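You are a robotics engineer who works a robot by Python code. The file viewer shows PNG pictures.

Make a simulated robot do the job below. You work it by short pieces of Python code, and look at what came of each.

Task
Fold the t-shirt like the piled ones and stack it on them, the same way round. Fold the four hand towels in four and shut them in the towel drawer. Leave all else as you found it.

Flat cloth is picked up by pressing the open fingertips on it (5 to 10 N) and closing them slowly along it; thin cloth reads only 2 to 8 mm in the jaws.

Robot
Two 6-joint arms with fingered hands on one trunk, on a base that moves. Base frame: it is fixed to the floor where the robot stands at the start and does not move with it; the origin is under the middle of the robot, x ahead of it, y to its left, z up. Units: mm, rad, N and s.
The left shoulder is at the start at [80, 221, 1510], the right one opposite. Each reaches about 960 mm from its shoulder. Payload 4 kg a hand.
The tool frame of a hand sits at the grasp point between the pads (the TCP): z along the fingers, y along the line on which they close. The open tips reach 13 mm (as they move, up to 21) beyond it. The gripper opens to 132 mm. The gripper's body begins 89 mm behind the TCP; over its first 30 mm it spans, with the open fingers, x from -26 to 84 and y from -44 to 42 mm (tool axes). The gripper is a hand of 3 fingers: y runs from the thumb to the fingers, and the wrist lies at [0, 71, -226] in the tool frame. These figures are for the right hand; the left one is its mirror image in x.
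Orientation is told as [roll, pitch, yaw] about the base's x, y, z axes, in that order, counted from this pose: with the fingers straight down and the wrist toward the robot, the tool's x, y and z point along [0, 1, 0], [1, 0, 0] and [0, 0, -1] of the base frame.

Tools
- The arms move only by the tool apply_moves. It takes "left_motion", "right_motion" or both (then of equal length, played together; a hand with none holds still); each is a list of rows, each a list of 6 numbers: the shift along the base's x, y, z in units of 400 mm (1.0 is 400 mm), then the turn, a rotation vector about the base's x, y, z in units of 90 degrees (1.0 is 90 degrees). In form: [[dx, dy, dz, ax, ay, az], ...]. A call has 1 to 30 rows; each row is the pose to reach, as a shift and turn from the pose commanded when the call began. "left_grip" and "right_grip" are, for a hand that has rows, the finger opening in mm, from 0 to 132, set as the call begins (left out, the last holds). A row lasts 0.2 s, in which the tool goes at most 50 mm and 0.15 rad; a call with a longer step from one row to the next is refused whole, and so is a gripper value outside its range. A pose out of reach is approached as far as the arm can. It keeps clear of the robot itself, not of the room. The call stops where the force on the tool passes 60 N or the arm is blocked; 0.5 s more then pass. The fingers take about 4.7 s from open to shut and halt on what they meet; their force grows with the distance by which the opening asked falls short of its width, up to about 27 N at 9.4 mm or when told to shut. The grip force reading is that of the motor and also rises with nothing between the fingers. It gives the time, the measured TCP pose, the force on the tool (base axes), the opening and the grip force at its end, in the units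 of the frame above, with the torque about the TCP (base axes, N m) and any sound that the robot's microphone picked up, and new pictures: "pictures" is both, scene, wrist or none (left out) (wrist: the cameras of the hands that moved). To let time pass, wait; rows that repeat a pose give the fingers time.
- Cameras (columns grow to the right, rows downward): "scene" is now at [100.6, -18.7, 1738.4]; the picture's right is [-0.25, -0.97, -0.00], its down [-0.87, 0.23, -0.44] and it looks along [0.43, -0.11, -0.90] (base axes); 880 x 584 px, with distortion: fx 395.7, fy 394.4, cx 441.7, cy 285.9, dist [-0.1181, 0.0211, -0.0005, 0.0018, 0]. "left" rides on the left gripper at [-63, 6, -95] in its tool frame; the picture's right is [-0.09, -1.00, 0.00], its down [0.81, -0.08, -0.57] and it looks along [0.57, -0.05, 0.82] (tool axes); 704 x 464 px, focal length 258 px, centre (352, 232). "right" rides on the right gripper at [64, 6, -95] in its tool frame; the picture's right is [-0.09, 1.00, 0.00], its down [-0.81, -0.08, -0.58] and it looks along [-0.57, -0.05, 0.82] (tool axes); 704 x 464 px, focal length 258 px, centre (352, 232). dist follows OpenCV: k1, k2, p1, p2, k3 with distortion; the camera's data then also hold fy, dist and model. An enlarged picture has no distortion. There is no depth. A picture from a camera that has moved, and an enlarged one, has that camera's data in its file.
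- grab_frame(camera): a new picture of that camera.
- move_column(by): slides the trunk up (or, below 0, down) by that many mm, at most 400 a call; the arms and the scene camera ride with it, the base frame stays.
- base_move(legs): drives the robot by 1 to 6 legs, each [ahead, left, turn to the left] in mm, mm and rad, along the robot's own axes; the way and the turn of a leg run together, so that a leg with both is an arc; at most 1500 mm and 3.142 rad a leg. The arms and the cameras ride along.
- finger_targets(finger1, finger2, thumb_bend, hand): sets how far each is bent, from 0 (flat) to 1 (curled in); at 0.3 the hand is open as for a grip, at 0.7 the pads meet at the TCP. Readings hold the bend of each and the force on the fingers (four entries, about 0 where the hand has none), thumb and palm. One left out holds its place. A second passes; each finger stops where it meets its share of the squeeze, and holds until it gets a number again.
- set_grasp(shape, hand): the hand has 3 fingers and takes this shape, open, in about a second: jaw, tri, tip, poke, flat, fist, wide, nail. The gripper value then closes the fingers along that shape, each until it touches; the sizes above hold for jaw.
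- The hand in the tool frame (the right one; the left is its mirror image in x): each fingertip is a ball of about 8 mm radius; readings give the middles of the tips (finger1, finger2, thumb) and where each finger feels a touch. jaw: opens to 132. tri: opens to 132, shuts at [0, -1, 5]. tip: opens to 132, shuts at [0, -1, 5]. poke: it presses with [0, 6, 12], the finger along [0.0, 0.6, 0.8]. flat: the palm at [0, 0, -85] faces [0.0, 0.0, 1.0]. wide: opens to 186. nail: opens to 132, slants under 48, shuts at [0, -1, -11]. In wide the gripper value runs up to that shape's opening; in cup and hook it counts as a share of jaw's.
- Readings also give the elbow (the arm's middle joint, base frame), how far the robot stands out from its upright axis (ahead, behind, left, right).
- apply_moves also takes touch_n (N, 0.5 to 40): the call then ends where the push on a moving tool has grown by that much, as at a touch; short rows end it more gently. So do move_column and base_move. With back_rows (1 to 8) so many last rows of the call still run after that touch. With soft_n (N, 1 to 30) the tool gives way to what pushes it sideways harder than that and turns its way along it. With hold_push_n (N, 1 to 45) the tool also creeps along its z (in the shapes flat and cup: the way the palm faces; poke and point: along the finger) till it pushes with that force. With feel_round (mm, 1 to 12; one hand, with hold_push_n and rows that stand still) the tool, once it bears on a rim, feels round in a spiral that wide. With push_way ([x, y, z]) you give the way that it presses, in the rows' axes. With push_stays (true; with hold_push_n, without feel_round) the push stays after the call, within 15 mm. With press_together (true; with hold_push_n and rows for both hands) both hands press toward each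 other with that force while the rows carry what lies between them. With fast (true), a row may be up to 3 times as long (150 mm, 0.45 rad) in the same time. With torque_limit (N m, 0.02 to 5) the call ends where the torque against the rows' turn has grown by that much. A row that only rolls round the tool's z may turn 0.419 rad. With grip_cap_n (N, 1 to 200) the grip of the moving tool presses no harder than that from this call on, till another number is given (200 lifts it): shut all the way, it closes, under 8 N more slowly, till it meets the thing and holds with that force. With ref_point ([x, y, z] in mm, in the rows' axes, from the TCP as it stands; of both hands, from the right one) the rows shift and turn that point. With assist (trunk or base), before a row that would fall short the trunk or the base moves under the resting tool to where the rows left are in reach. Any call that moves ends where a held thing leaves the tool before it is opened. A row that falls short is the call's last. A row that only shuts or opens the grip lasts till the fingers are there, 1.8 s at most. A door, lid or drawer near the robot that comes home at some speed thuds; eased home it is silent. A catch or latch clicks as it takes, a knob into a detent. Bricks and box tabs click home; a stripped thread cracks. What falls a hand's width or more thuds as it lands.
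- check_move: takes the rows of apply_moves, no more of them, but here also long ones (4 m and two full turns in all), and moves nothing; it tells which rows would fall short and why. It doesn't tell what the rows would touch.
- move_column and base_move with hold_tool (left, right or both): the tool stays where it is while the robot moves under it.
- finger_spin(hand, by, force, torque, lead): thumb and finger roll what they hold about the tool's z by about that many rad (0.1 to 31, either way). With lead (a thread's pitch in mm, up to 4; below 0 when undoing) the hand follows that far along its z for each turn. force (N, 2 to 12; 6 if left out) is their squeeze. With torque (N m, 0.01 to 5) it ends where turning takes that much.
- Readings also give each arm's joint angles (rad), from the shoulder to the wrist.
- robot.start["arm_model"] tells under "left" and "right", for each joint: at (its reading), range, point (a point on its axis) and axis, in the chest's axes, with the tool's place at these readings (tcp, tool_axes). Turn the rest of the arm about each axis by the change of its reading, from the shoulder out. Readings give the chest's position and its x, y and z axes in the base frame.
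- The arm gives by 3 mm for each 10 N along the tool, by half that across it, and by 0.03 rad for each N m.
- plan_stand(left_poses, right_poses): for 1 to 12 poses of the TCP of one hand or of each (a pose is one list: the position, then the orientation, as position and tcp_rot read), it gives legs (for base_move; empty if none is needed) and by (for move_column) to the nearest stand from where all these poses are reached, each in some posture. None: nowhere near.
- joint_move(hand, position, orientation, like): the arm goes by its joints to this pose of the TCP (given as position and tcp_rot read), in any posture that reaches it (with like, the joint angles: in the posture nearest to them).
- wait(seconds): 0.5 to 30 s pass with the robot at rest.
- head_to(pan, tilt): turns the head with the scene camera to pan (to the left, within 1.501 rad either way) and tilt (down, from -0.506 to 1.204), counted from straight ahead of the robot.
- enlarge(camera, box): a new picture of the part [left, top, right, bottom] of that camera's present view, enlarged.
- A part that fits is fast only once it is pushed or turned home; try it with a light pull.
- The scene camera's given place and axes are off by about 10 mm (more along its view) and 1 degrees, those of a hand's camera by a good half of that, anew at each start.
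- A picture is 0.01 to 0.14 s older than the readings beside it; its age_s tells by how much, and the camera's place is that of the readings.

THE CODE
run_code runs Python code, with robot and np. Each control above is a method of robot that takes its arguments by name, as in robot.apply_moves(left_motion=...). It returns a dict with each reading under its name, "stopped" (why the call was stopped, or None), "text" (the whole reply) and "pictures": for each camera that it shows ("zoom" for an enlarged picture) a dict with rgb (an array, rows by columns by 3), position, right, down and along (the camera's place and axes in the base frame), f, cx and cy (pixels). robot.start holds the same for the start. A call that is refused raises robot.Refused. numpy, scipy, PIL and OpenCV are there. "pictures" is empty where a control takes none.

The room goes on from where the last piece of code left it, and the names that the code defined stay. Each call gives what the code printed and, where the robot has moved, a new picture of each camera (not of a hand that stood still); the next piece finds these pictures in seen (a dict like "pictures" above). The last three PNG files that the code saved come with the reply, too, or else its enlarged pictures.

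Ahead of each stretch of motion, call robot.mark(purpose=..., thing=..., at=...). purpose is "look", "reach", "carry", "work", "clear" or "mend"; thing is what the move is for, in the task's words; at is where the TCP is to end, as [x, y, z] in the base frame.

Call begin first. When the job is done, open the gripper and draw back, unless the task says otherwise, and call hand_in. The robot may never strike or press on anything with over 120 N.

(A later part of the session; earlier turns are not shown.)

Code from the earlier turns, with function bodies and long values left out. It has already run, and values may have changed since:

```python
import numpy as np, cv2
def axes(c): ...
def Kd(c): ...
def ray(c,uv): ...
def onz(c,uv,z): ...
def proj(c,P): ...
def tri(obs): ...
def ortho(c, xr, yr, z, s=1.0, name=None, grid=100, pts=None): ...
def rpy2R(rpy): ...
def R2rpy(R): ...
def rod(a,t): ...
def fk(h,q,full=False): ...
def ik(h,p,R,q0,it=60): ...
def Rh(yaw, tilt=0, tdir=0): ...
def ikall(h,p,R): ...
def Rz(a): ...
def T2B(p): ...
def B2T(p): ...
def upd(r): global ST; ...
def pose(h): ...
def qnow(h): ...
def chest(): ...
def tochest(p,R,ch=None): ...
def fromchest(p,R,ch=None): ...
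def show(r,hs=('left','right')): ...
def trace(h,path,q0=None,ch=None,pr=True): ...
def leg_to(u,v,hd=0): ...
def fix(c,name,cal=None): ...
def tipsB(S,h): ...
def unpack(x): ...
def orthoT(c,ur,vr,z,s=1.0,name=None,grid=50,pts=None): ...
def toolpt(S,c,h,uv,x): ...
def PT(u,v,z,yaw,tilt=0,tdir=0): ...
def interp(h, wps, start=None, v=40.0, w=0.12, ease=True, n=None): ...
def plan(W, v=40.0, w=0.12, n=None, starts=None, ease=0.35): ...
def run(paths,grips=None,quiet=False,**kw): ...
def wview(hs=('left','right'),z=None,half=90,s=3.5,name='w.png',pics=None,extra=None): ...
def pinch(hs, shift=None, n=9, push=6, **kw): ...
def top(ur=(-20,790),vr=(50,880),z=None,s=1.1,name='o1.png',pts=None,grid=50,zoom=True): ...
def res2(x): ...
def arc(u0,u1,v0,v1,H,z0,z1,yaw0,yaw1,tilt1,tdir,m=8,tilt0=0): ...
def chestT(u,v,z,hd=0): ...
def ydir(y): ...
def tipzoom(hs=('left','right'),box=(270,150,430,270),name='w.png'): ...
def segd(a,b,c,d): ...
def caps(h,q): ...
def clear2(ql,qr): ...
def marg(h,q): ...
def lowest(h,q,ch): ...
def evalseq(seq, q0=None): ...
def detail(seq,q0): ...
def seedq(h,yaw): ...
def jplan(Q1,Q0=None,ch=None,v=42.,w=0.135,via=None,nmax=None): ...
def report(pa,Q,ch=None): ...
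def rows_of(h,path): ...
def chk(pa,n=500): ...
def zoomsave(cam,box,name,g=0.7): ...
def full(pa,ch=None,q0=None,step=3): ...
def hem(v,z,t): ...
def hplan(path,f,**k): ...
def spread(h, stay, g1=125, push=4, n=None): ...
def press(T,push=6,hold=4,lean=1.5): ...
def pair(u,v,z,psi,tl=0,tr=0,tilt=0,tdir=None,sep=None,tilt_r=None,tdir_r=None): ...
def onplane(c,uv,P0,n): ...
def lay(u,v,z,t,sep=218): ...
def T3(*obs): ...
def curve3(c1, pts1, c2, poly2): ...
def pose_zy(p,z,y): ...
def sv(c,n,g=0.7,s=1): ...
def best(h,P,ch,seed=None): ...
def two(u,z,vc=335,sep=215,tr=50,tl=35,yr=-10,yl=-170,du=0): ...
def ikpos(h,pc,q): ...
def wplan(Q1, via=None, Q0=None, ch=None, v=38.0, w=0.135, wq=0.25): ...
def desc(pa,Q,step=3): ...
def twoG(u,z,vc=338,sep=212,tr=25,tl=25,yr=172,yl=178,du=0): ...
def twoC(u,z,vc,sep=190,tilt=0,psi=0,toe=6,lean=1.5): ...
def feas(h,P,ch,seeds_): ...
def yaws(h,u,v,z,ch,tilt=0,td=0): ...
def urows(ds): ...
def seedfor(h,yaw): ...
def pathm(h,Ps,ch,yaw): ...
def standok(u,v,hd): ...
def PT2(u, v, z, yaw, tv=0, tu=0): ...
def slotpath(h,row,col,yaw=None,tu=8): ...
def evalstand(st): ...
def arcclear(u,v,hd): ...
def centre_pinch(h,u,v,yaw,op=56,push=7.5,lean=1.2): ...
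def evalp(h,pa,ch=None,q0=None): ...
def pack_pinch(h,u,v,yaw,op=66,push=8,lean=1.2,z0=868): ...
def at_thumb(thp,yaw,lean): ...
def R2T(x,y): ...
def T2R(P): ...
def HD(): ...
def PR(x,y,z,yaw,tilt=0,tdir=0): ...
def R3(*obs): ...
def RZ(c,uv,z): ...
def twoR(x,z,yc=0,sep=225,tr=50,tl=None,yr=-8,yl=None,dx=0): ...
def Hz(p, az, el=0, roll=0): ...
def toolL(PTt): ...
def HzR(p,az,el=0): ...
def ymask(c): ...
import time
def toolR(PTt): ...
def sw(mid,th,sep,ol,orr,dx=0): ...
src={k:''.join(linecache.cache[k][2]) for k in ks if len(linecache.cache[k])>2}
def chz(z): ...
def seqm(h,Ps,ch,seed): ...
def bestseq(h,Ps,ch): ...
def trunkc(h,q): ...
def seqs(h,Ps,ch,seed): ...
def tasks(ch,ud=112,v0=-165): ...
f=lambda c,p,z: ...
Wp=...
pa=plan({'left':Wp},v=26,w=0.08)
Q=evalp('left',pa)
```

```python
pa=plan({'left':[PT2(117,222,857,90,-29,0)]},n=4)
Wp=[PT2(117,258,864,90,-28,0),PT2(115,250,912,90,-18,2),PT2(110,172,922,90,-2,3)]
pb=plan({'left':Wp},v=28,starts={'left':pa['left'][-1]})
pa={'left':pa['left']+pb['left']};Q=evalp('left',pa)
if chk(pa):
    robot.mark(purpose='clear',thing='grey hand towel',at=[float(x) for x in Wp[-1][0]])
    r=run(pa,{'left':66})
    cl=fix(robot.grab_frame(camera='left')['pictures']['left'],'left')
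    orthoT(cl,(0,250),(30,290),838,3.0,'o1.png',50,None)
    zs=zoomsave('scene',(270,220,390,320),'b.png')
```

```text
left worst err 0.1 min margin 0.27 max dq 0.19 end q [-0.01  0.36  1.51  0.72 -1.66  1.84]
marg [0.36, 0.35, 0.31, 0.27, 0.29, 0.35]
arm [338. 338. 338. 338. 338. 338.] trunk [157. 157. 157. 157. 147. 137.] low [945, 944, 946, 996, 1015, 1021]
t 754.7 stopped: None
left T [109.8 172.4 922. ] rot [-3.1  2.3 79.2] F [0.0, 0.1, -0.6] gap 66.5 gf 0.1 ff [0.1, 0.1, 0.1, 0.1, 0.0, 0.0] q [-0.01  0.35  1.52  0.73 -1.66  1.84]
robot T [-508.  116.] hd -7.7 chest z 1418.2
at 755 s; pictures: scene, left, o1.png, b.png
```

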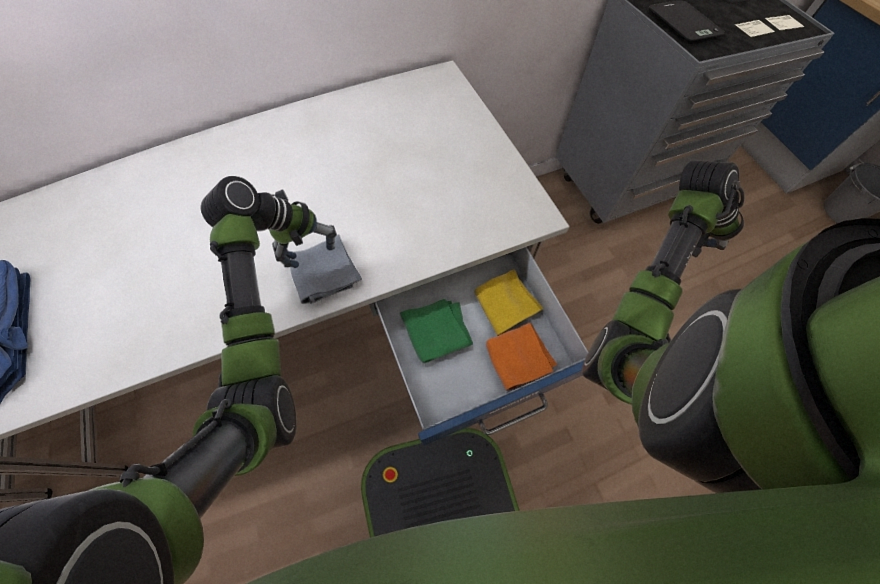

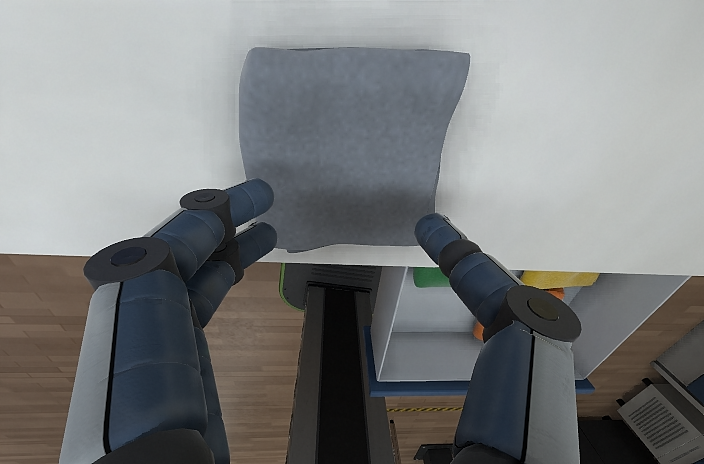

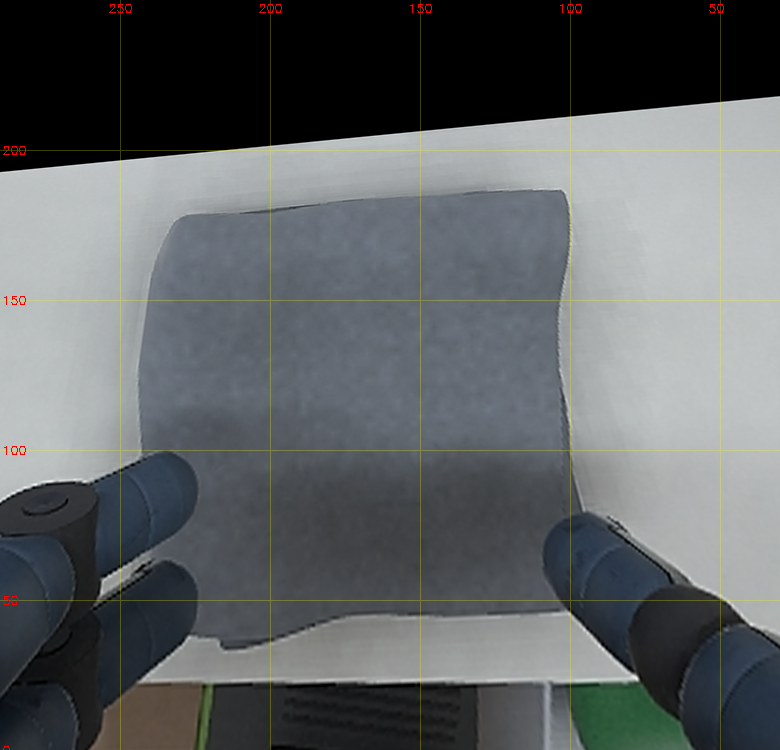

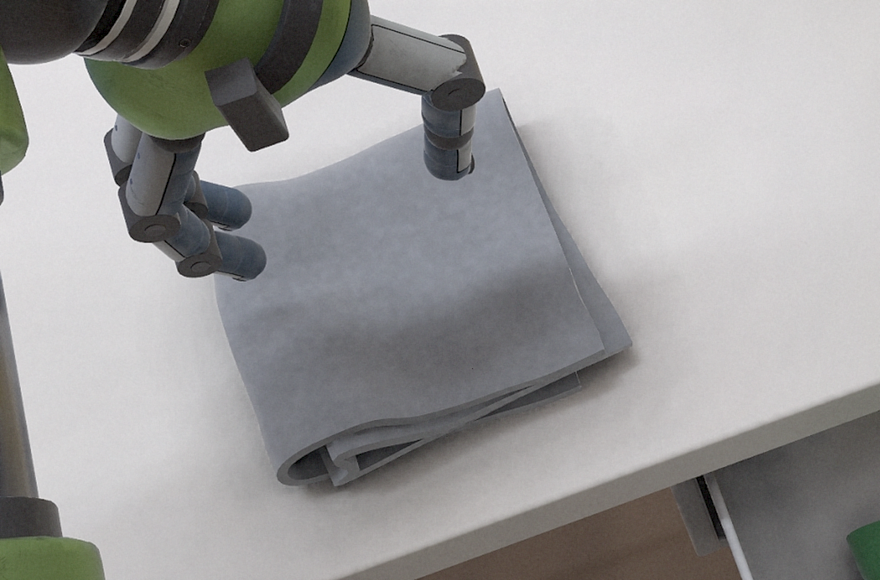

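```python
robot.mark(purpose='reach',thing='grey hand towel, folded',at=[float(x) for x in T2B([113,171,846])])
r=pack_pinch('left',113,171,91.5)
zs=zoomsave('scene',(270,220,390,320),'b.png')
```

```text
left worst err 0.0 min margin 0.38 max dq 0.07 end q [-0.04  0.39  1.32  0.66 -1.56  1.81]
t 757.5 stopped: None
left T [113.1 171.  848.1] rot [ 0.  -1.5 80.9] F [-1.0, 1.6, 6.7] gap 66.5 gf 0.0 ff [0.1, 0.0, 0.0, 0.1, 0.1, 0.0] q [-0.04  0.38  1.28  0.66 -1.52  1.78]
robot T [-508.  116.] hd -7.7 chest z 1418.2
torque tool [-0.079 -0.048 -0.001]
t 762.9 stopped: None
left T [113.5 171.1 846.2] rot [-0.1 -1.5 80.9] F [0.5, 1.7, 7.7] gap 20.9 gf 27.2 ff [0.0, 0.0, 0.0, 0.0, 0.0, 0.1] q [-0.04  0.38  1.27  0.66 -1.51  1.78]
robot T [-508.  116.] hd -7.7 chest z 1418.2
at 763 s; pictures: scene, left, b.png
```

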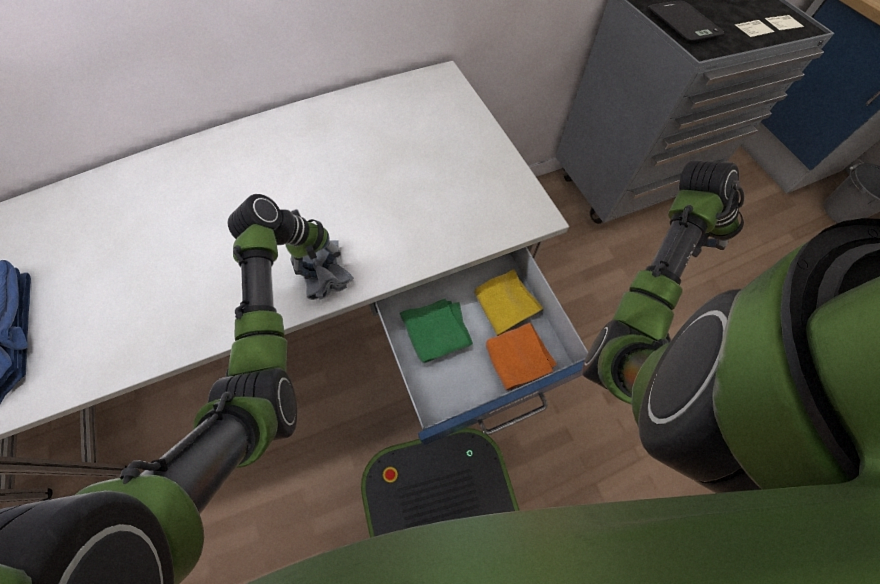

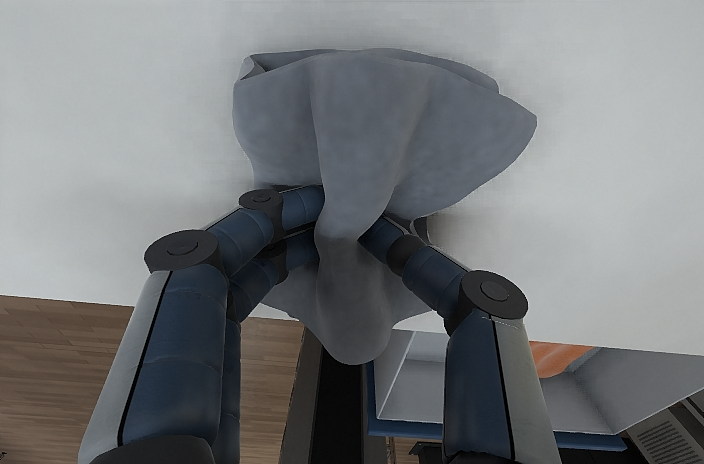

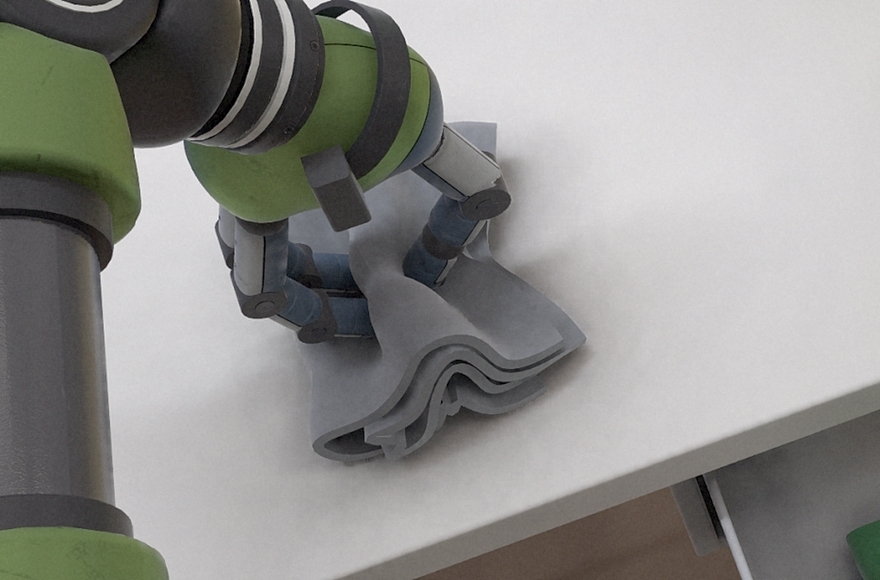

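```python
Wp=[PT2(113,171,880,91,0,0),PT2(85,152,928,90,0,5)]
pa=plan({'left':Wp},v=24,w=0.08);Q=evalp('left',pa)
if chk(pa):
    robot.mark(purpose='carry',thing='grey hand towel into the drawer',at=[float(x) for x in T2B([-219,-12,697])])
    r=run(pa)
    zs=zoomsave('scene',(280,205,400,305),'b.png')
```

```text
left worst err 0.0 min margin 0.36 max dq 0.1 end q [-0.08  0.29  1.63  0.66 -1.64  1.9 ]
marg [0.46, 0.39, 0.36]
arm [338. 338. 338.] trunk [144. 135. 112.] low [983, 1015, 1015]
t 764.5 stopped: None
left T [ 84.2 152.2 924.4] rot [-5.   0.1 79.2] F [0.2, 0.7, -1.0] gap 20.4 gf 26.9 ff [0.1, 0.0, 0.0, 0.0, 0.0, 0.0] q [-0.08  0.28  1.64  0.67 -1.64  1.9 ]
robot T [-508.  116.] hd -7.7 chest z 1418.2
at 764 s; pictures: scene, left, b.png
```

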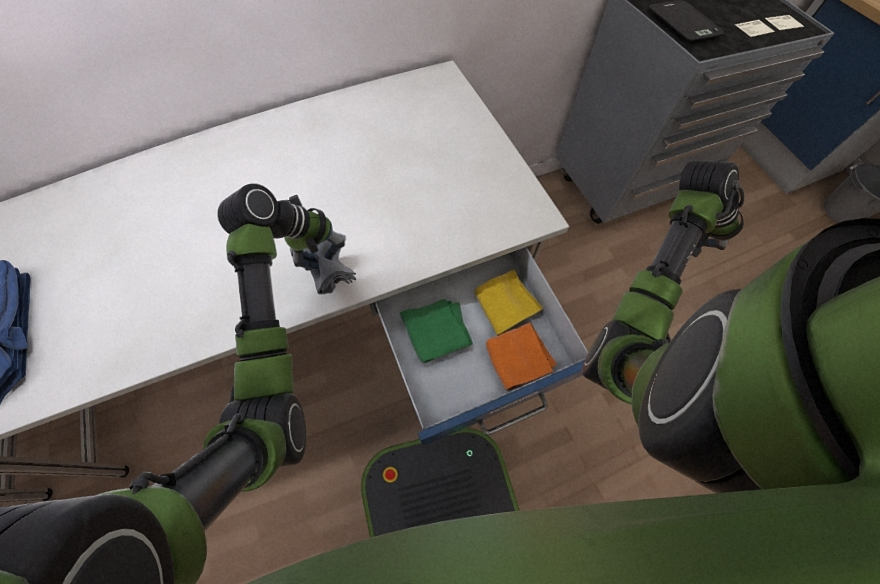

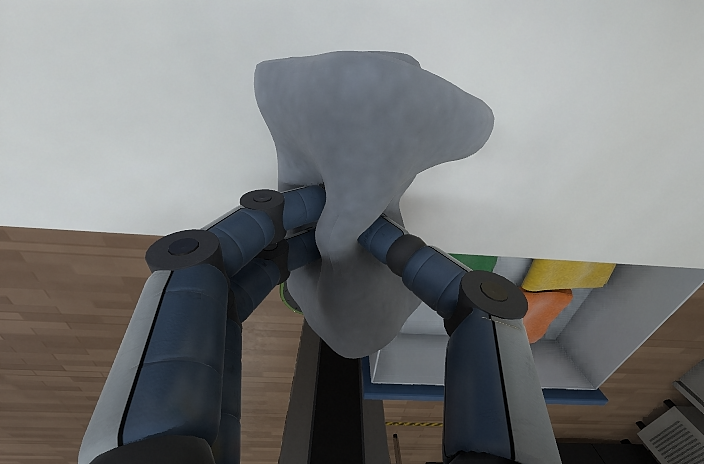

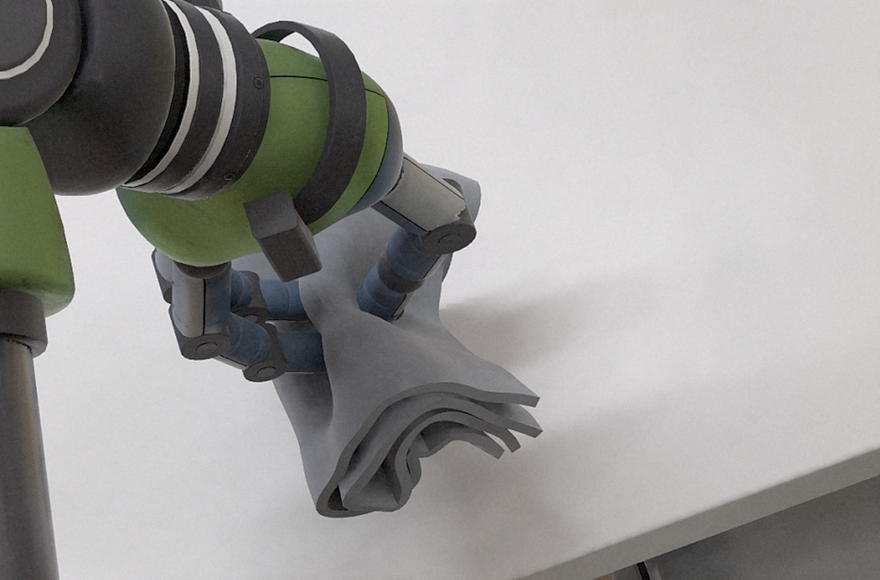

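```python
Wp=[PT2(-70,45,930,90,0,8),PT2(-206,-35,885,90,0,5),PT2(-217,-45,810,90,0,1),PT2(-220,-45,748,90,-3,-1)]
pa=plan({'left':Wp},v=30,w=0.1)
pb=plan({'left':[PT2(-221,-40,737,90,-4,-1),PT2(-221,-21,722,90,-4,-1),PT2(-221,-14,711,90,-2,-1)]},v=11,w=0.06,starts={'left':pa['left'][-1]})
pa={'left':pa['left']+pb['left']};Q=evalp('left',pa);print(len(Q))
if min(marg('left',q) for q in Q)>0.08 and chk(pa):
    r=run(pa)
    zs=zoomsave('scene',(395,330,515,440),'b.png')
```

```text
left worst err 0.1 min margin 0.38 max dq 0.09 end q [-0.82 -0.12  1.48  0.57 -0.82  2.25]
marg [0.38, 0.4, 0.44, 0.5, 0.54, 0.52, 0.46, 0.45, 0.5, 0.59, 0.66, 0.63, 0.62]
arm [337. 337. 337. 324. 268. 206. 163. 157. 175. 197. 214. 230. 244.] trunk [100.  76.  51.  31.  18.  12.   8.   8.  10.  11.  12.  13.  14.] low [1010, 1002, 995, 990, 988, 987, 986, 975, 926, 884, 860, 847, 835]
26
t 770.2 stopped: None
left T [-221.2  -13.9  710.8] rot [ 1.1  2.2 79.4] F [-0.3, -0.2, -0.6] gap 20.4 gf 27.0 ff [0.1, 0.0, 0.0, 0.1, 0.1, 0.1] q [-0.82 -0.13  1.49  0.58 -0.82  2.25]
robot T [-508.  116.] hd -7.7 chest z 1418.2
at 770 s; pictures: scene, left, b.png
```

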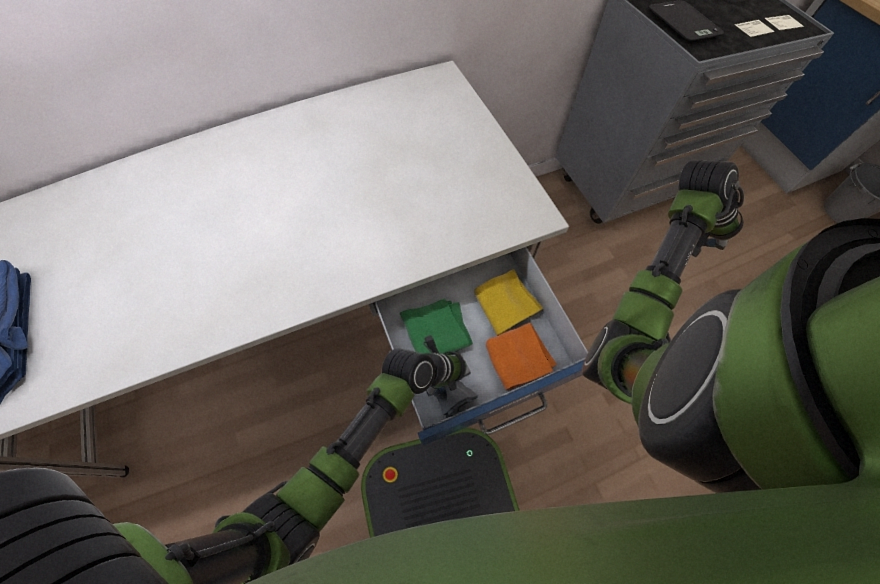

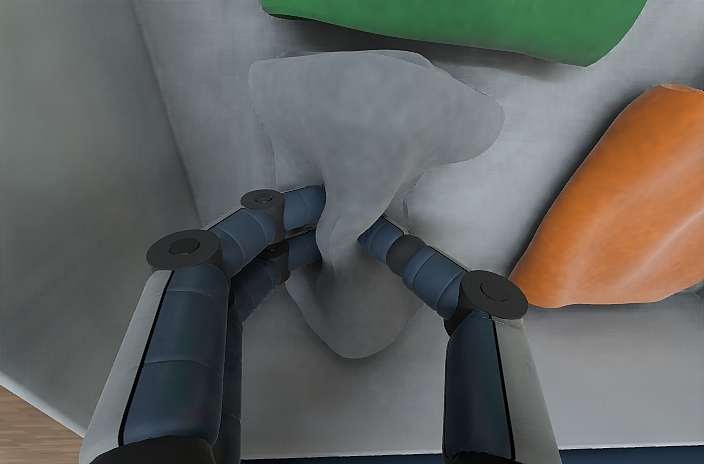

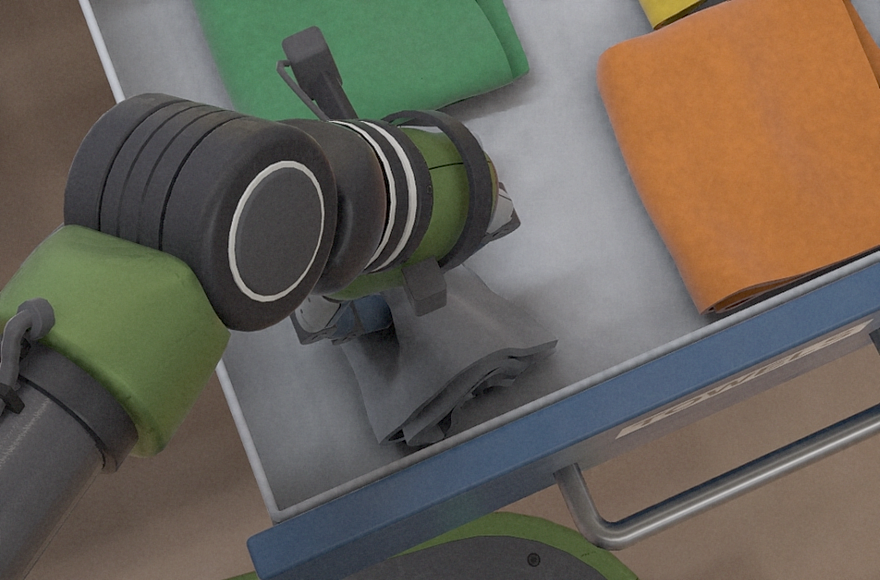

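```python
pa=plan({'left':[PT2(-220,-11,697,90,0,-1)]},n=7);pa['left']+=[pa['left'][-1]]*2
r=run(pa,{'left':70},quiet=True)
sv(robot.grab_frame(camera='left')['pictures']['left'],'a.png')
Wp=[PT2(-219,-12,750,90,0,0),PT2(-205,0,845,90,0,4),PT2(-150,130,915,90,-4,12)]
robot.mark(purpose='clear',thing='grey hand towel',at=[float(x) for x in Wp[-1][0]])
pa=plan({'left':Wp},v=32);Q=evalp('left',pa)
r=run(pa)
zs=zoomsave('scene',(380,255,600,445),'b.png')
orthoT(zs,(-360,40),(-380,110),678,1.8,'o1.png',50,None)
```

```text
left worst err 0.0 min margin 0.29 max dq 0.1 end q [-0.35 -0.38  2.28  0.59 -1.36  2.01]
marg [0.66, 0.62, 0.56, 0.54, 0.4, 0.31]
arm [241. 217. 199. 205. 244. 297.] trunk [13. 14. 13. 12. 11.  6.] low [836, 884, 944, 978, 990, 998]
t 775.1 stopped: None
left T [-150.4  130.2  914.9] rot [-12.    4.3  78.7] F [-0.1, 0.3, -0.9] gap 70.3 gf 0.1 ff [0.0, 0.1, 0.1, 0.0, 0.0, 0.0] q [-0.35 -0.39  2.28  0.6  -1.36  2.  ]
robot T [-508.  116.] hd -7.7 chest z 1418.2
at 775 s; pictures: scene, left, a.png, b.png, o1.png
```

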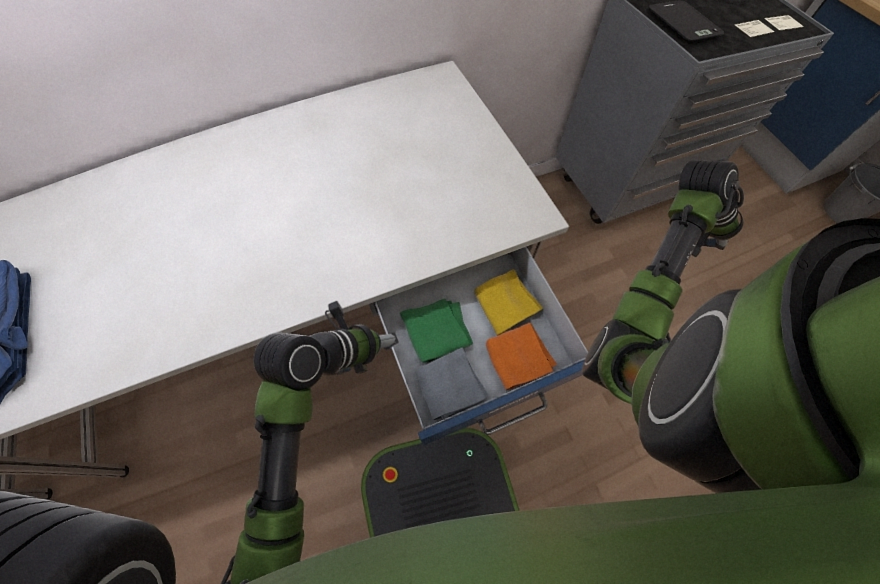

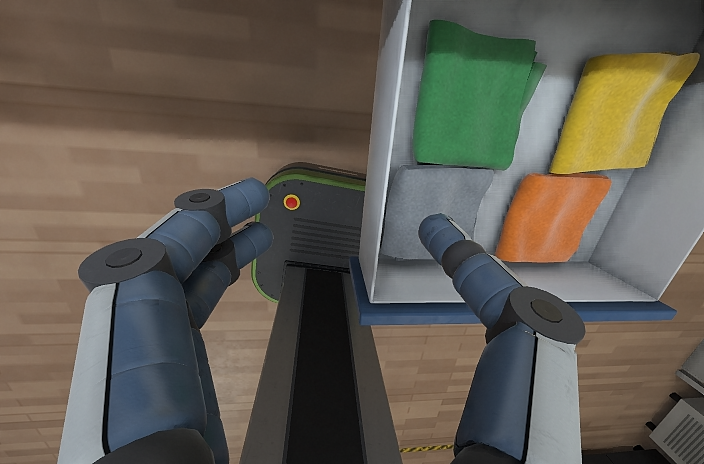

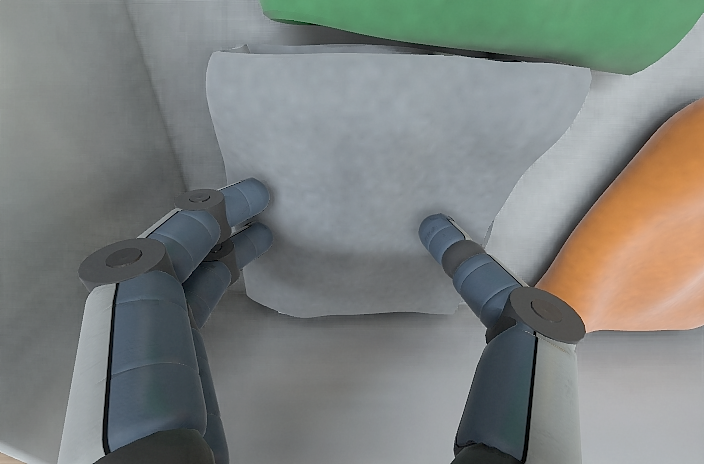

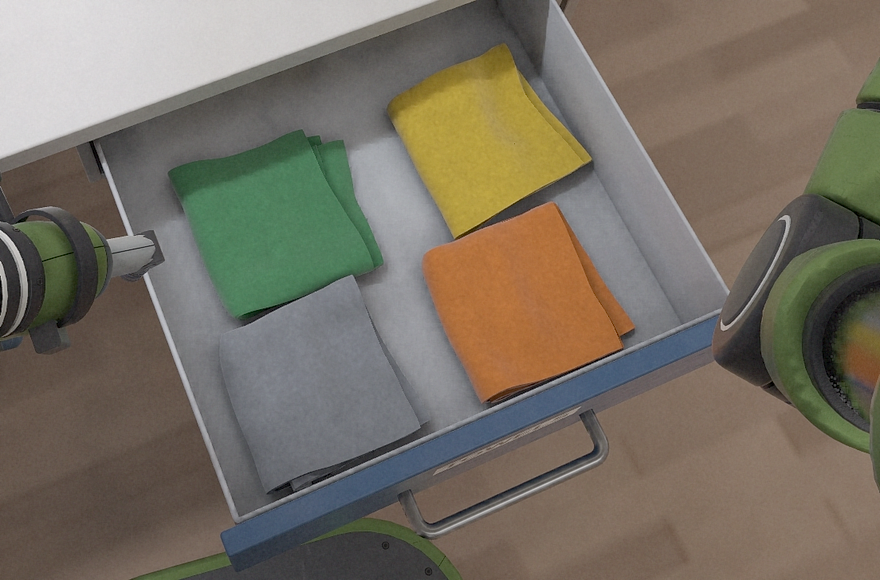

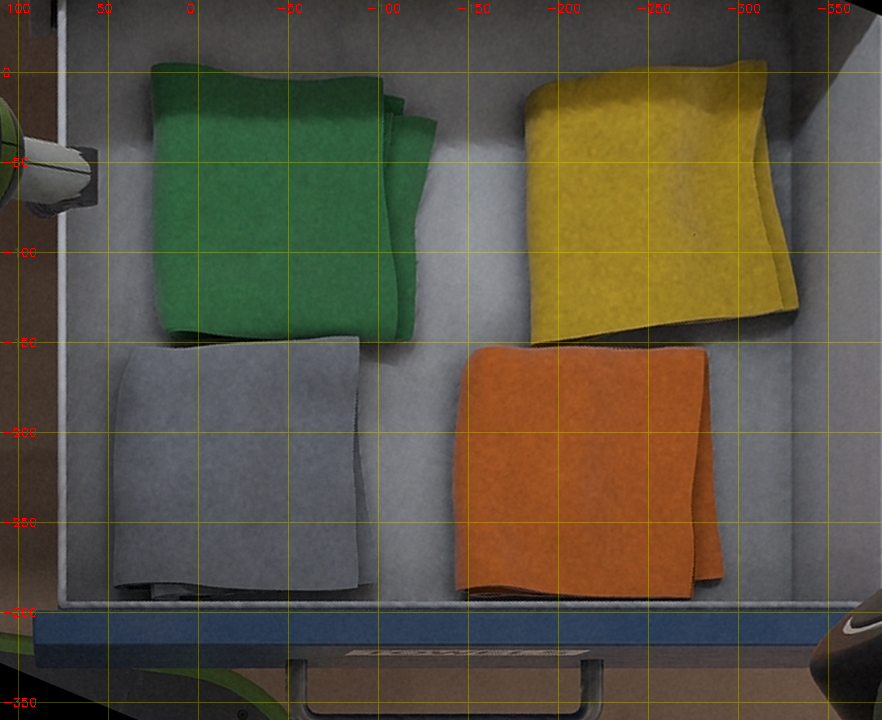

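```python
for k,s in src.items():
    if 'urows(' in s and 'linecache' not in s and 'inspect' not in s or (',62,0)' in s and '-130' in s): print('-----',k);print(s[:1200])
def Tz(c,p,z): return B2T(onz(c,np.array(p,float),z))[0].round().tolist()
print('bar',Tz(zs,(430,532),702),Tz(zs,(602,455),702),Tz(zs,(516,496),702))
```

```text
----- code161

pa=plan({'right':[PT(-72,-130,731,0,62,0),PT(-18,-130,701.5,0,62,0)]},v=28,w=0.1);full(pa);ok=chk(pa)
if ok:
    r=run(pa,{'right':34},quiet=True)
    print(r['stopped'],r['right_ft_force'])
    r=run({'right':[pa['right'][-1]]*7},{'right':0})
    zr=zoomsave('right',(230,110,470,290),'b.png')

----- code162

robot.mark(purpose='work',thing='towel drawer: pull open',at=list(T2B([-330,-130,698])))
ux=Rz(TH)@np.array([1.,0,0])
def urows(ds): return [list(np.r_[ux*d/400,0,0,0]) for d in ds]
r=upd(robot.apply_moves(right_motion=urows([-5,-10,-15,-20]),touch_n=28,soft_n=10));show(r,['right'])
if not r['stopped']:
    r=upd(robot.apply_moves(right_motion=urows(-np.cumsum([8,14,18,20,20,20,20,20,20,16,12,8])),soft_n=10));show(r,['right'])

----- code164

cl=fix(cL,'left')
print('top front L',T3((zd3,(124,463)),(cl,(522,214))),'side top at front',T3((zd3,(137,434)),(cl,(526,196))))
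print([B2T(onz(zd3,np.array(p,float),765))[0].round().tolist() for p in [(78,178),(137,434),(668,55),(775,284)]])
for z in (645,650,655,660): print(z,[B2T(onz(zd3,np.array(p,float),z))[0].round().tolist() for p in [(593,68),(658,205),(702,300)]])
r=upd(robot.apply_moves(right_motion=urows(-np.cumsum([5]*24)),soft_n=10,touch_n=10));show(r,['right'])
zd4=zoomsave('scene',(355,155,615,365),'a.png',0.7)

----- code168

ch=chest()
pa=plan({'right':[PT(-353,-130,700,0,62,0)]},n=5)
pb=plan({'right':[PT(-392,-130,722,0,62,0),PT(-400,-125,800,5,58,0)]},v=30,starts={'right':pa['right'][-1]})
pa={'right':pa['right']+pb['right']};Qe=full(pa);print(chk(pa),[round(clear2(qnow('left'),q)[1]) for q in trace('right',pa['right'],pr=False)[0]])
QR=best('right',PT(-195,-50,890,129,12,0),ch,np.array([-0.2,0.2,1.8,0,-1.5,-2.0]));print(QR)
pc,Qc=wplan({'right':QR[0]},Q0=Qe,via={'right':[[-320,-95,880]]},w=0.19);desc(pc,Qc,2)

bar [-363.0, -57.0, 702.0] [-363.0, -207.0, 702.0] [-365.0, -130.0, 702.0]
at 775 s; pictures: none, as the robot has not moved
```

```python
Ps=[PT(-410,-130,730,0,62,0),PT(-356,-130,700,0,62,0),PT(-200,-130,700,0,62,0),PT(-18,-130,701.5,0,62,0)]
for st in [(-740,100,1330,0),(-720,110,1340,0),(-720,110,1340,-8),(-700,110,1350,-8),(-690,110,1370,0),(-700,116,1330,-8)]:
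    ch=chestT(*st);print(st,bestseq('right',Ps,ch),seqm('right',Ps,ch,[0,-0.3,1.8,0,-1.0,0]),arcclear(st[0],st[1],st[3]))
print(qnow('right').round(2))
```

```text
(-740, 100, 1330, 0) [(0.39, -46, 0, [0.1, -0.8, 2.0, 0.1, -0.9, -0.1])] 0.39/0/t-46 0.56/0/t-40 0.84/0/t-10 0.66/0/t0 207
(-720, 110, 1340, 0) [(0.36, -73, 0, [0.3, -0.8, 2.0, 0.1, -0.9, -0.4])] 0.36/0/t-73 0.52/0/t-53 0.81/0/t-19 0.71/0/t0 207
(-720, 110, 1340, -8) [(0.43, -26, 0, [-0.0, -0.7, 2.0, 0.1, -0.9, -0.1])] 0.43/0/t-26 0.60/0/t-22 0.82/0/t0 0.54/0/t0 207
(-700, 110, 1350, -8) [(0.4, -29, 0, [0.0, -0.8, 2.0, 0.1, -0.8, -0.2])] 0.40/0/t-28 0.56/0/t-22 0.78/0/t-6 0.60/0/t0 206
(-690, 110, 1370, 0) [(0.34, -107, 0, [0.5, -0.8, 1.9, 0.3, -0.8, -0.7])] 0.34/0/t-108 0.49/0/t-60 0.71/0/t-28 0.67/0/t0 206
(-700, 116, 1330, -8) [(0.38, -41, 0, [0.1, -0.8, 2.0, 0.1, -0.9, -0.3])] 0.38/0/t-41 0.54/0/t-29 0.84/0/t-9 0.70/0/t0 206
[ 0.81  0.32  1.62 -0.69 -1.6  -1.51]
at 775 s; pictures: none, as the robot has not moved
```

```python
Ppre=PT(-408,-130,729,0,62,0)
robot.mark(purpose='reach',thing='towel drawer handle',at=[float(x) for x in T2B([-354,-130,700])])
r=upd(robot.base_move(legs=[leg_to(-738,115,-7.7)]));show(r)
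r=upd(robot.move_column(by=-83));show(r)
Wp=[PT(-425,-380,810,14,42,-12),PT(-432,-190,752,3,59,-2),Ppre]
pa=plan({'right':Wp},v=36,w=0.11);Q=evalp('right',pa)
if min(marg('right',q) for q in Q)>0.08 and chk(pa):
    r=run(pa,{'right':34})
```

```text
t 777.8 stopped: None
left T [-377.2  128.2  915. ] rot [-11.9   4.2  78.8] F [-0.1, 0.7, -1.1] gap 70.3 gf 0.1 ff [0.0, 0.0, 0.0, 0.1, 0.0, 0.1] q [-0.35 -0.38  2.28  0.59 -1.36  2.01]
right T [-409.3 -614.2  950.1] rot [-21.8  -1.9  21.9] F [0.2, 0.2, -0.5] gap 34.2 gf 0.0 ff [0.0, 0.0, 0.0, 0.0, 0.1, 0.1] q [ 0.81  0.32  1.62 -0.69 -1.6  -1.51]
robot T [-737.  116.] hd -7.5 chest z 1418.2
t 779.3 stopped: None
left T [-377.   128.3  833.5] rot [-12.    4.2  78.8] F [0.0, 0.3, -0.7] gap 70.3 gf 0.1 ff [0.0, 0.0, 0.1, 0.0, 0.0, 0.1] q [-0.35 -0.38  2.29  0.59 -1.36  2.01]
right T [-409.4 -614.4  867.6] rot [-21.9  -1.9  21.9] F [0.3, 0.5, -0.8] gap 34.2 gf 0.1 ff [0.0, 0.1, 0.0, 0.0, 0.1, 0.0] q [ 0.81  0.32  1.62 -0.69 -1.61 -1.51]
robot T [-737.  116.] hd -7.5 chest z 1335.0
right worst err 0.0 min margin 0.3 max dq 0.18 end q [ 0.   -0.68  2.    0.06 -0.94 -0.16]
marg [0.38, 0.32, 0.3, 0.35, 0.42, 0.4, 0.43, 0.44, 0.47]
arm [314. 297. 281. 275. 272. 255. 249. 210. 177.] trunk [   0.    0.    0.  -15.  -81. -131. -120.  -77.  -31.] low [930, 915, 905, 904, 889, 860, 828, 801, 781]
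right hand would fall short: row 10, 11, 12, 13, 14, 15, 16, 17 (row 10: the arm would meet the robot's body; short by 15.0 mm and 0.035 rad; another posture of the arm reaches the last pose; with assist the robot looks for a place from which the rows are in reach)
right fingertips at the last pose, as now bent (base frame): [[188.0, -43.0, 747.0], [184.0, -67.0, 748.0], [162.0, -50.0, 704.0]]
at 779 s; pictures: scene, right, left
```

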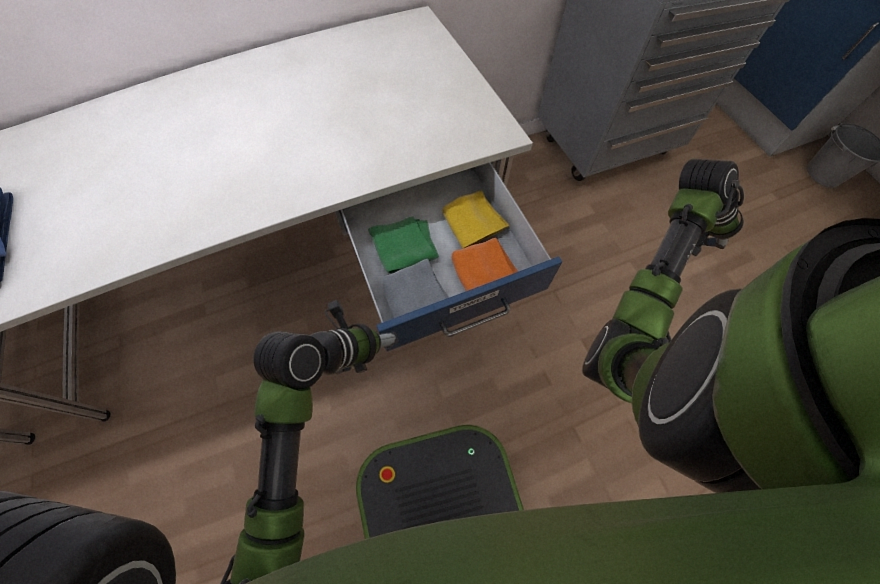

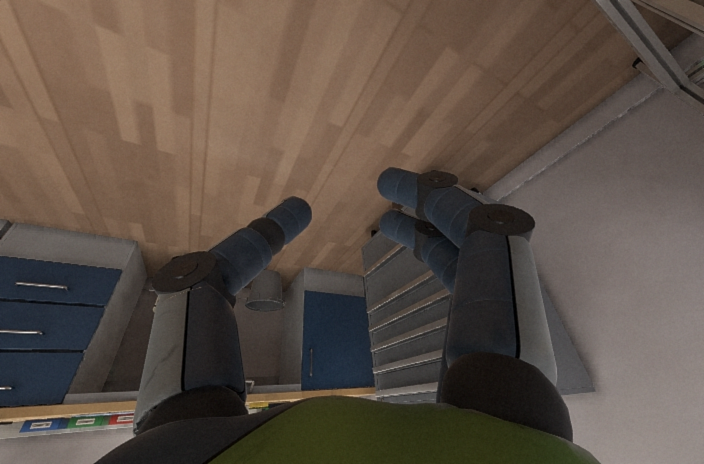

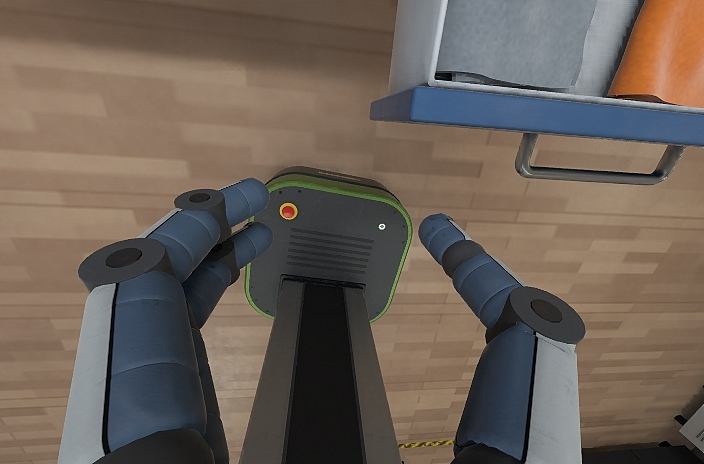

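```python
cl=fix(seen['left'],'left');cs=fix(seen['scene'],'scene')
zl=zoomsave('left',(490,100,704,220),'a.png');zs=zoomsave('scene',(430,285,530,350),'b.png')
Wp=[PT(-335,-400,885,14,28,-10),PT(-335,-170,872,3,38,0),PT(-395,-130,795,0,52,0),Ppre]
pa=plan({'right':Wp},v=36,w=0.11);Q=evalp('right',pa);print(chk(pa))
```

```text
right worst err 55.0 min margin 0.0 max dq 0.22 end q [ 0.   -0.68  2.    0.06 -0.94 -0.16]
marg [0.34, 0.21, 0.07, 0.0, 0.0, 0.0, 0.0, 0.0, 0.26, 0.39, 0.47]
arm [316. 304. 290. 277. 267. 250. 224. 167. 143. 154. 177.] trunk [  0.   0.   0.   0.   0.   0.   0. -19. -30. -31. -31.] low [935, 930, 925, 917, 909, 904, 904, 907, 907, 842, 781]
right hand would fall short: row 7, 8, 9, 10, 11, 12, 13, 14, 15, 16 (row 7: joint 5 at its end (1 is at the shoulder); short by 23.0 mm and 0.052 rad; another posture of the arm reaches the last pose; with assist the robot looks for a place from which the rows are in reach)
right fingertips at the last pose, as now bent (base frame): [[188.0, -43.0, 747.0], [184.0, -67.0, 748.0], [162.0, -50.0, 704.0]]
False
at 779 s; pictures: scene, a.png, b.png
```

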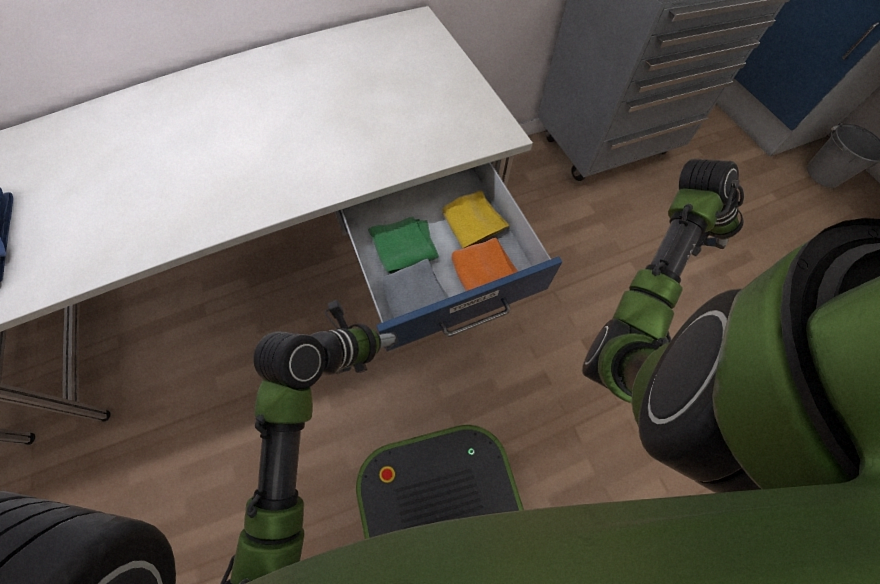

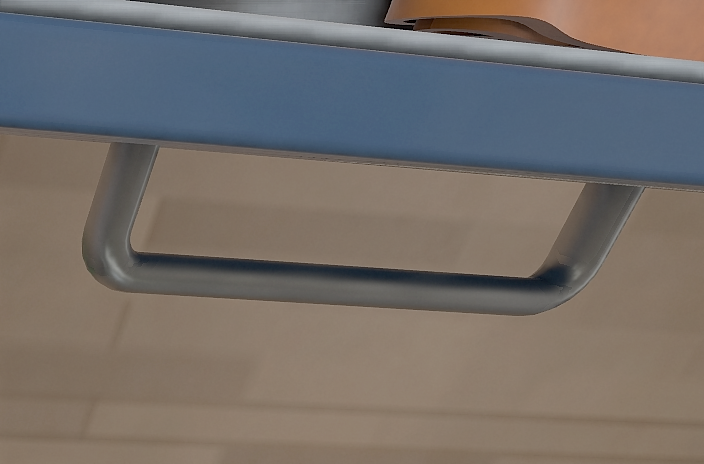

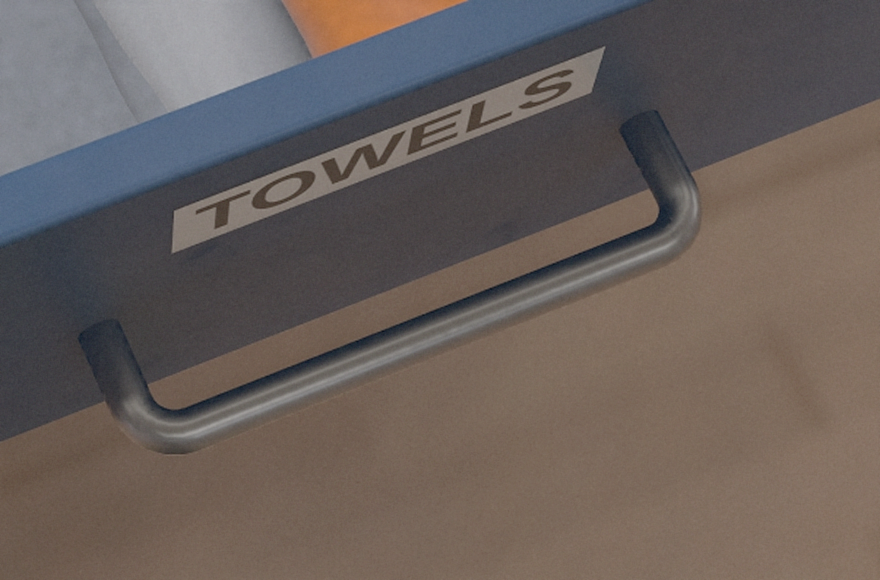

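```python
print('bar L',T3((zl,(112,268)),(zs,(160,430))),'bar R',T3((zl,(556,290)),(zs,(680,235))))
print([B2T(onz(zl,np.array(p,float),702))[0].round(1).tolist() for p in [(150,273),(330,285),(520,296)]])
qT=best('right',Ppre,chest(),np.array([0,-0.68,2.0,0.06,-0.94,-0.16]))[0]
def drawer_clear(P):
    p,R=P;pts=B2T(np.array([p+R@np.array(t,float) for t in [(12,25,5),(-12,25,5),(0,-25,4),(0,-52,-30),(0,52,-30),(0,-44,-90),(84,0,-95)]]))
    b=1e9
    for (u0,u1,v0,v1,z0,z1) in [(-322,20,-352,92,640,783),(-370,-322,-215,-45,696,708)]:
        d=np.linalg.norm(np.maximum(np.maximum(np.array([u0,v0,z0])-pts,pts-np.array([u1,v1,z1])),0),axis=1).min()-8;b=min(b,d)
    return round(b)
for via in ([0,0,0,0,0,0],[-0.15,0,0,0,0,0],[-0.15,0,0.1,0,0.1,0]):
    pa,Qj=jplan({'right':qT},via={'right':np.array(via)},v=40,w=0.12)
    print(via,len(pa['right']),[B2T(p).round().astype(int).tolist() for p,R in pa['right'][::2]])
    print([drawer_clear(P) for P in pa['right']],[round(trunkc('right',q)) for q in Qj['right']],min(round(clear2(qnow('left'),q)[0]) for q in Qj['right']),chk(pa,200))
```

```text
bar L (array([-361.6,  -55.1,  704.4]), array([0.7, 0.7])) bar R (array([-361.7, -206.9,  705.1]), array([11.3,  9.4]))
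[[-362.8, -69.9, 702.0], [-362.9, -132.1, 702.0], [-362.5, -201.8, 702.0]]
[0, 0, 0, 0, 0, 0] 17 [[-403, -604, 861], [-366, -558, 830], [-333, -498, 799], [-310, -432, 773], [-301, -361, 752], [-308, -288, 738], [-332, -218, 729], [-375, -157, 727], [-408, -130, 729]]
[237, 211, 178, 146, 113, 80, 47, 13, -8, -8, -8, -8, -8, -8, 6, 27, 38] [152, 137, 119, 99, 79, 59, 38, 18, -3, -22, -39, -52, -57, -53, -43, -35, -31] 177 True
[-0.15, 0, 0, 0, 0, 0] 19 [[-402, -604, 863], [-358, -559, 839], [-317, -501, 814], [-287, -436, 791], [-270, -366, 770], [-270, -294, 751], [-291, -223, 736], [-332, -170, 728], [-379, -140, 727], [-408, -130, 729]]
[237, 212, 182, 151, 120, 86, 52, 17, -8, -8, -8, -8, -8, -8, -8, -8, 10, 29, 38] [154, 142, 128, 113, 98, 82, 65, 48, 31, 13, -5, -21, -35, -43, -44, -40, -36, -33, -31] 177 True
[-0.15, 0, 0.1, 0, 0.1, 0] 19 [[-400, -605, 865], [-348, -562, 852], [-299, -505, 841], [-261, -439, 832], [-239, -366, 823], [-238, -291, 812], [-263, -221, 795], [-311, -171, 770], [-370, -142, 743], [-408, -130, 729]]
[238, 216, 187, 155, 124, 95, 69, 43, 33, 12, 4, -7, -8, -8, -8, -6, 6, 25, 38] [153, 141, 126, 110, 94, 77, 60, 43, 25, 7, -11, -26, -38, -44, -44, -40, -36, -33, -31] 175 True
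at 779 s; pictures: scene
```

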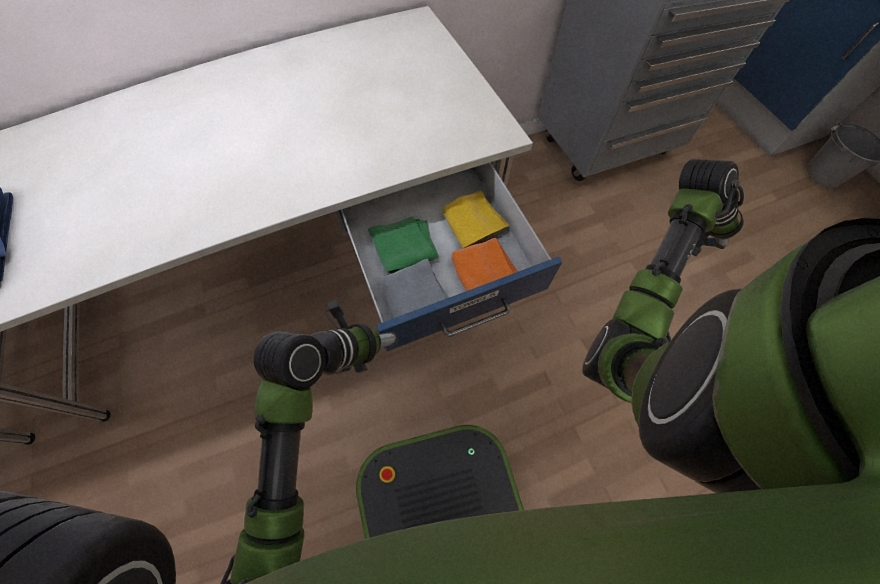

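```python
Ppre=PT(-414,-130,731,0,62,0)
cands={'over':[PT(-310,-420,875,14,46,-14),PT(-285,-200,868,3,58,-4),PT(-375,-132,822,0,60,0),Ppre],
 'front':[PT(-400,-480,815,2,36,-40),PT(-410,-300,770,-15,50,-28),PT(-415,-180,740,-6,60,-10),Ppre],
 'front2':[PT(-385,-470,830,0,36,-42),PT(-392,-300,790,-20,48,-34),PT(-405,-180,750,-8,58,-13),Ppre]}
for k,Wp in cands.items():
    pa=plan({'right':Wp},v=36,w=0.11);Q=trace('right',pa['right'])[0]
    print(k,len(Q),[drawer_clear(P) for P in pa['right']],[round(trunkc('right',q)) for q in Q],min(round(clear2(qnow('left'),q)[0]) for q in Q),chk(pa,160))
```

```text
right worst err 0.0 min margin 0.24 max dq 0.11 end q [ 0.01 -0.7   2.01  0.07 -0.93 -0.17]
over 23 [237, 218, 198, 178, 158, 139, 121, 104, 81, 65, 62, 60, 58, 54, 51, 46, 39, 46, 58, 55, 52, 43, 43] [155, 147, 137, 126, 112, 96, 77, 55, 38, 22, 6, -8, -20, -29, -33, -37, -34, -32, -32, -32, -32, -31, -32] 142 True
right worst err 0.0 min margin 0.27 max dq 0.13 end q [ 0.01 -0.7   2.01  0.07 -0.93 -0.17]
right hand would fall short: row 12, 13, 14, 15, 16, 17, 18, 19 (row 12: the arm would meet the robot's body; short by 9.0 mm and 0.017 rad; another posture of 
front 19 [240, 227, 208, 188, 168, 149, 128, 103, 77, 58, 53, 55, 57, 60, 51, 48, 47, 45, 43] [152, 141, 127, 111, 92, 70, 46, 19, -10, -42, -70, -88, -92, -86, -75, -62, -49, -40, -32] 179 False
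right worst err 0.0 min margin 0.2 max dq 0.15 end q [ 0.01 -0.7   2.01  0.07 -0.93 -0.17]
right hand would fall short: row 13, 14, 15, 16, 17, 18, 19, 20 (row 13: the arm would meet the robot's body; short by 13.0 mm and 0.035 rad; another posture of
front2 20 [240, 226, 208, 188, 168, 149, 130, 105, 79, 55, 43, 41, 41, 43, 46, 43, 41, 41, 42, 43] [154, 144, 133, 119, 102, 83, 62, 39, 13, -15, -42, -61, -70, -69, -60, -49, -39, -35, -33, -32] 179 False
at 779 s; pictures: scene
```

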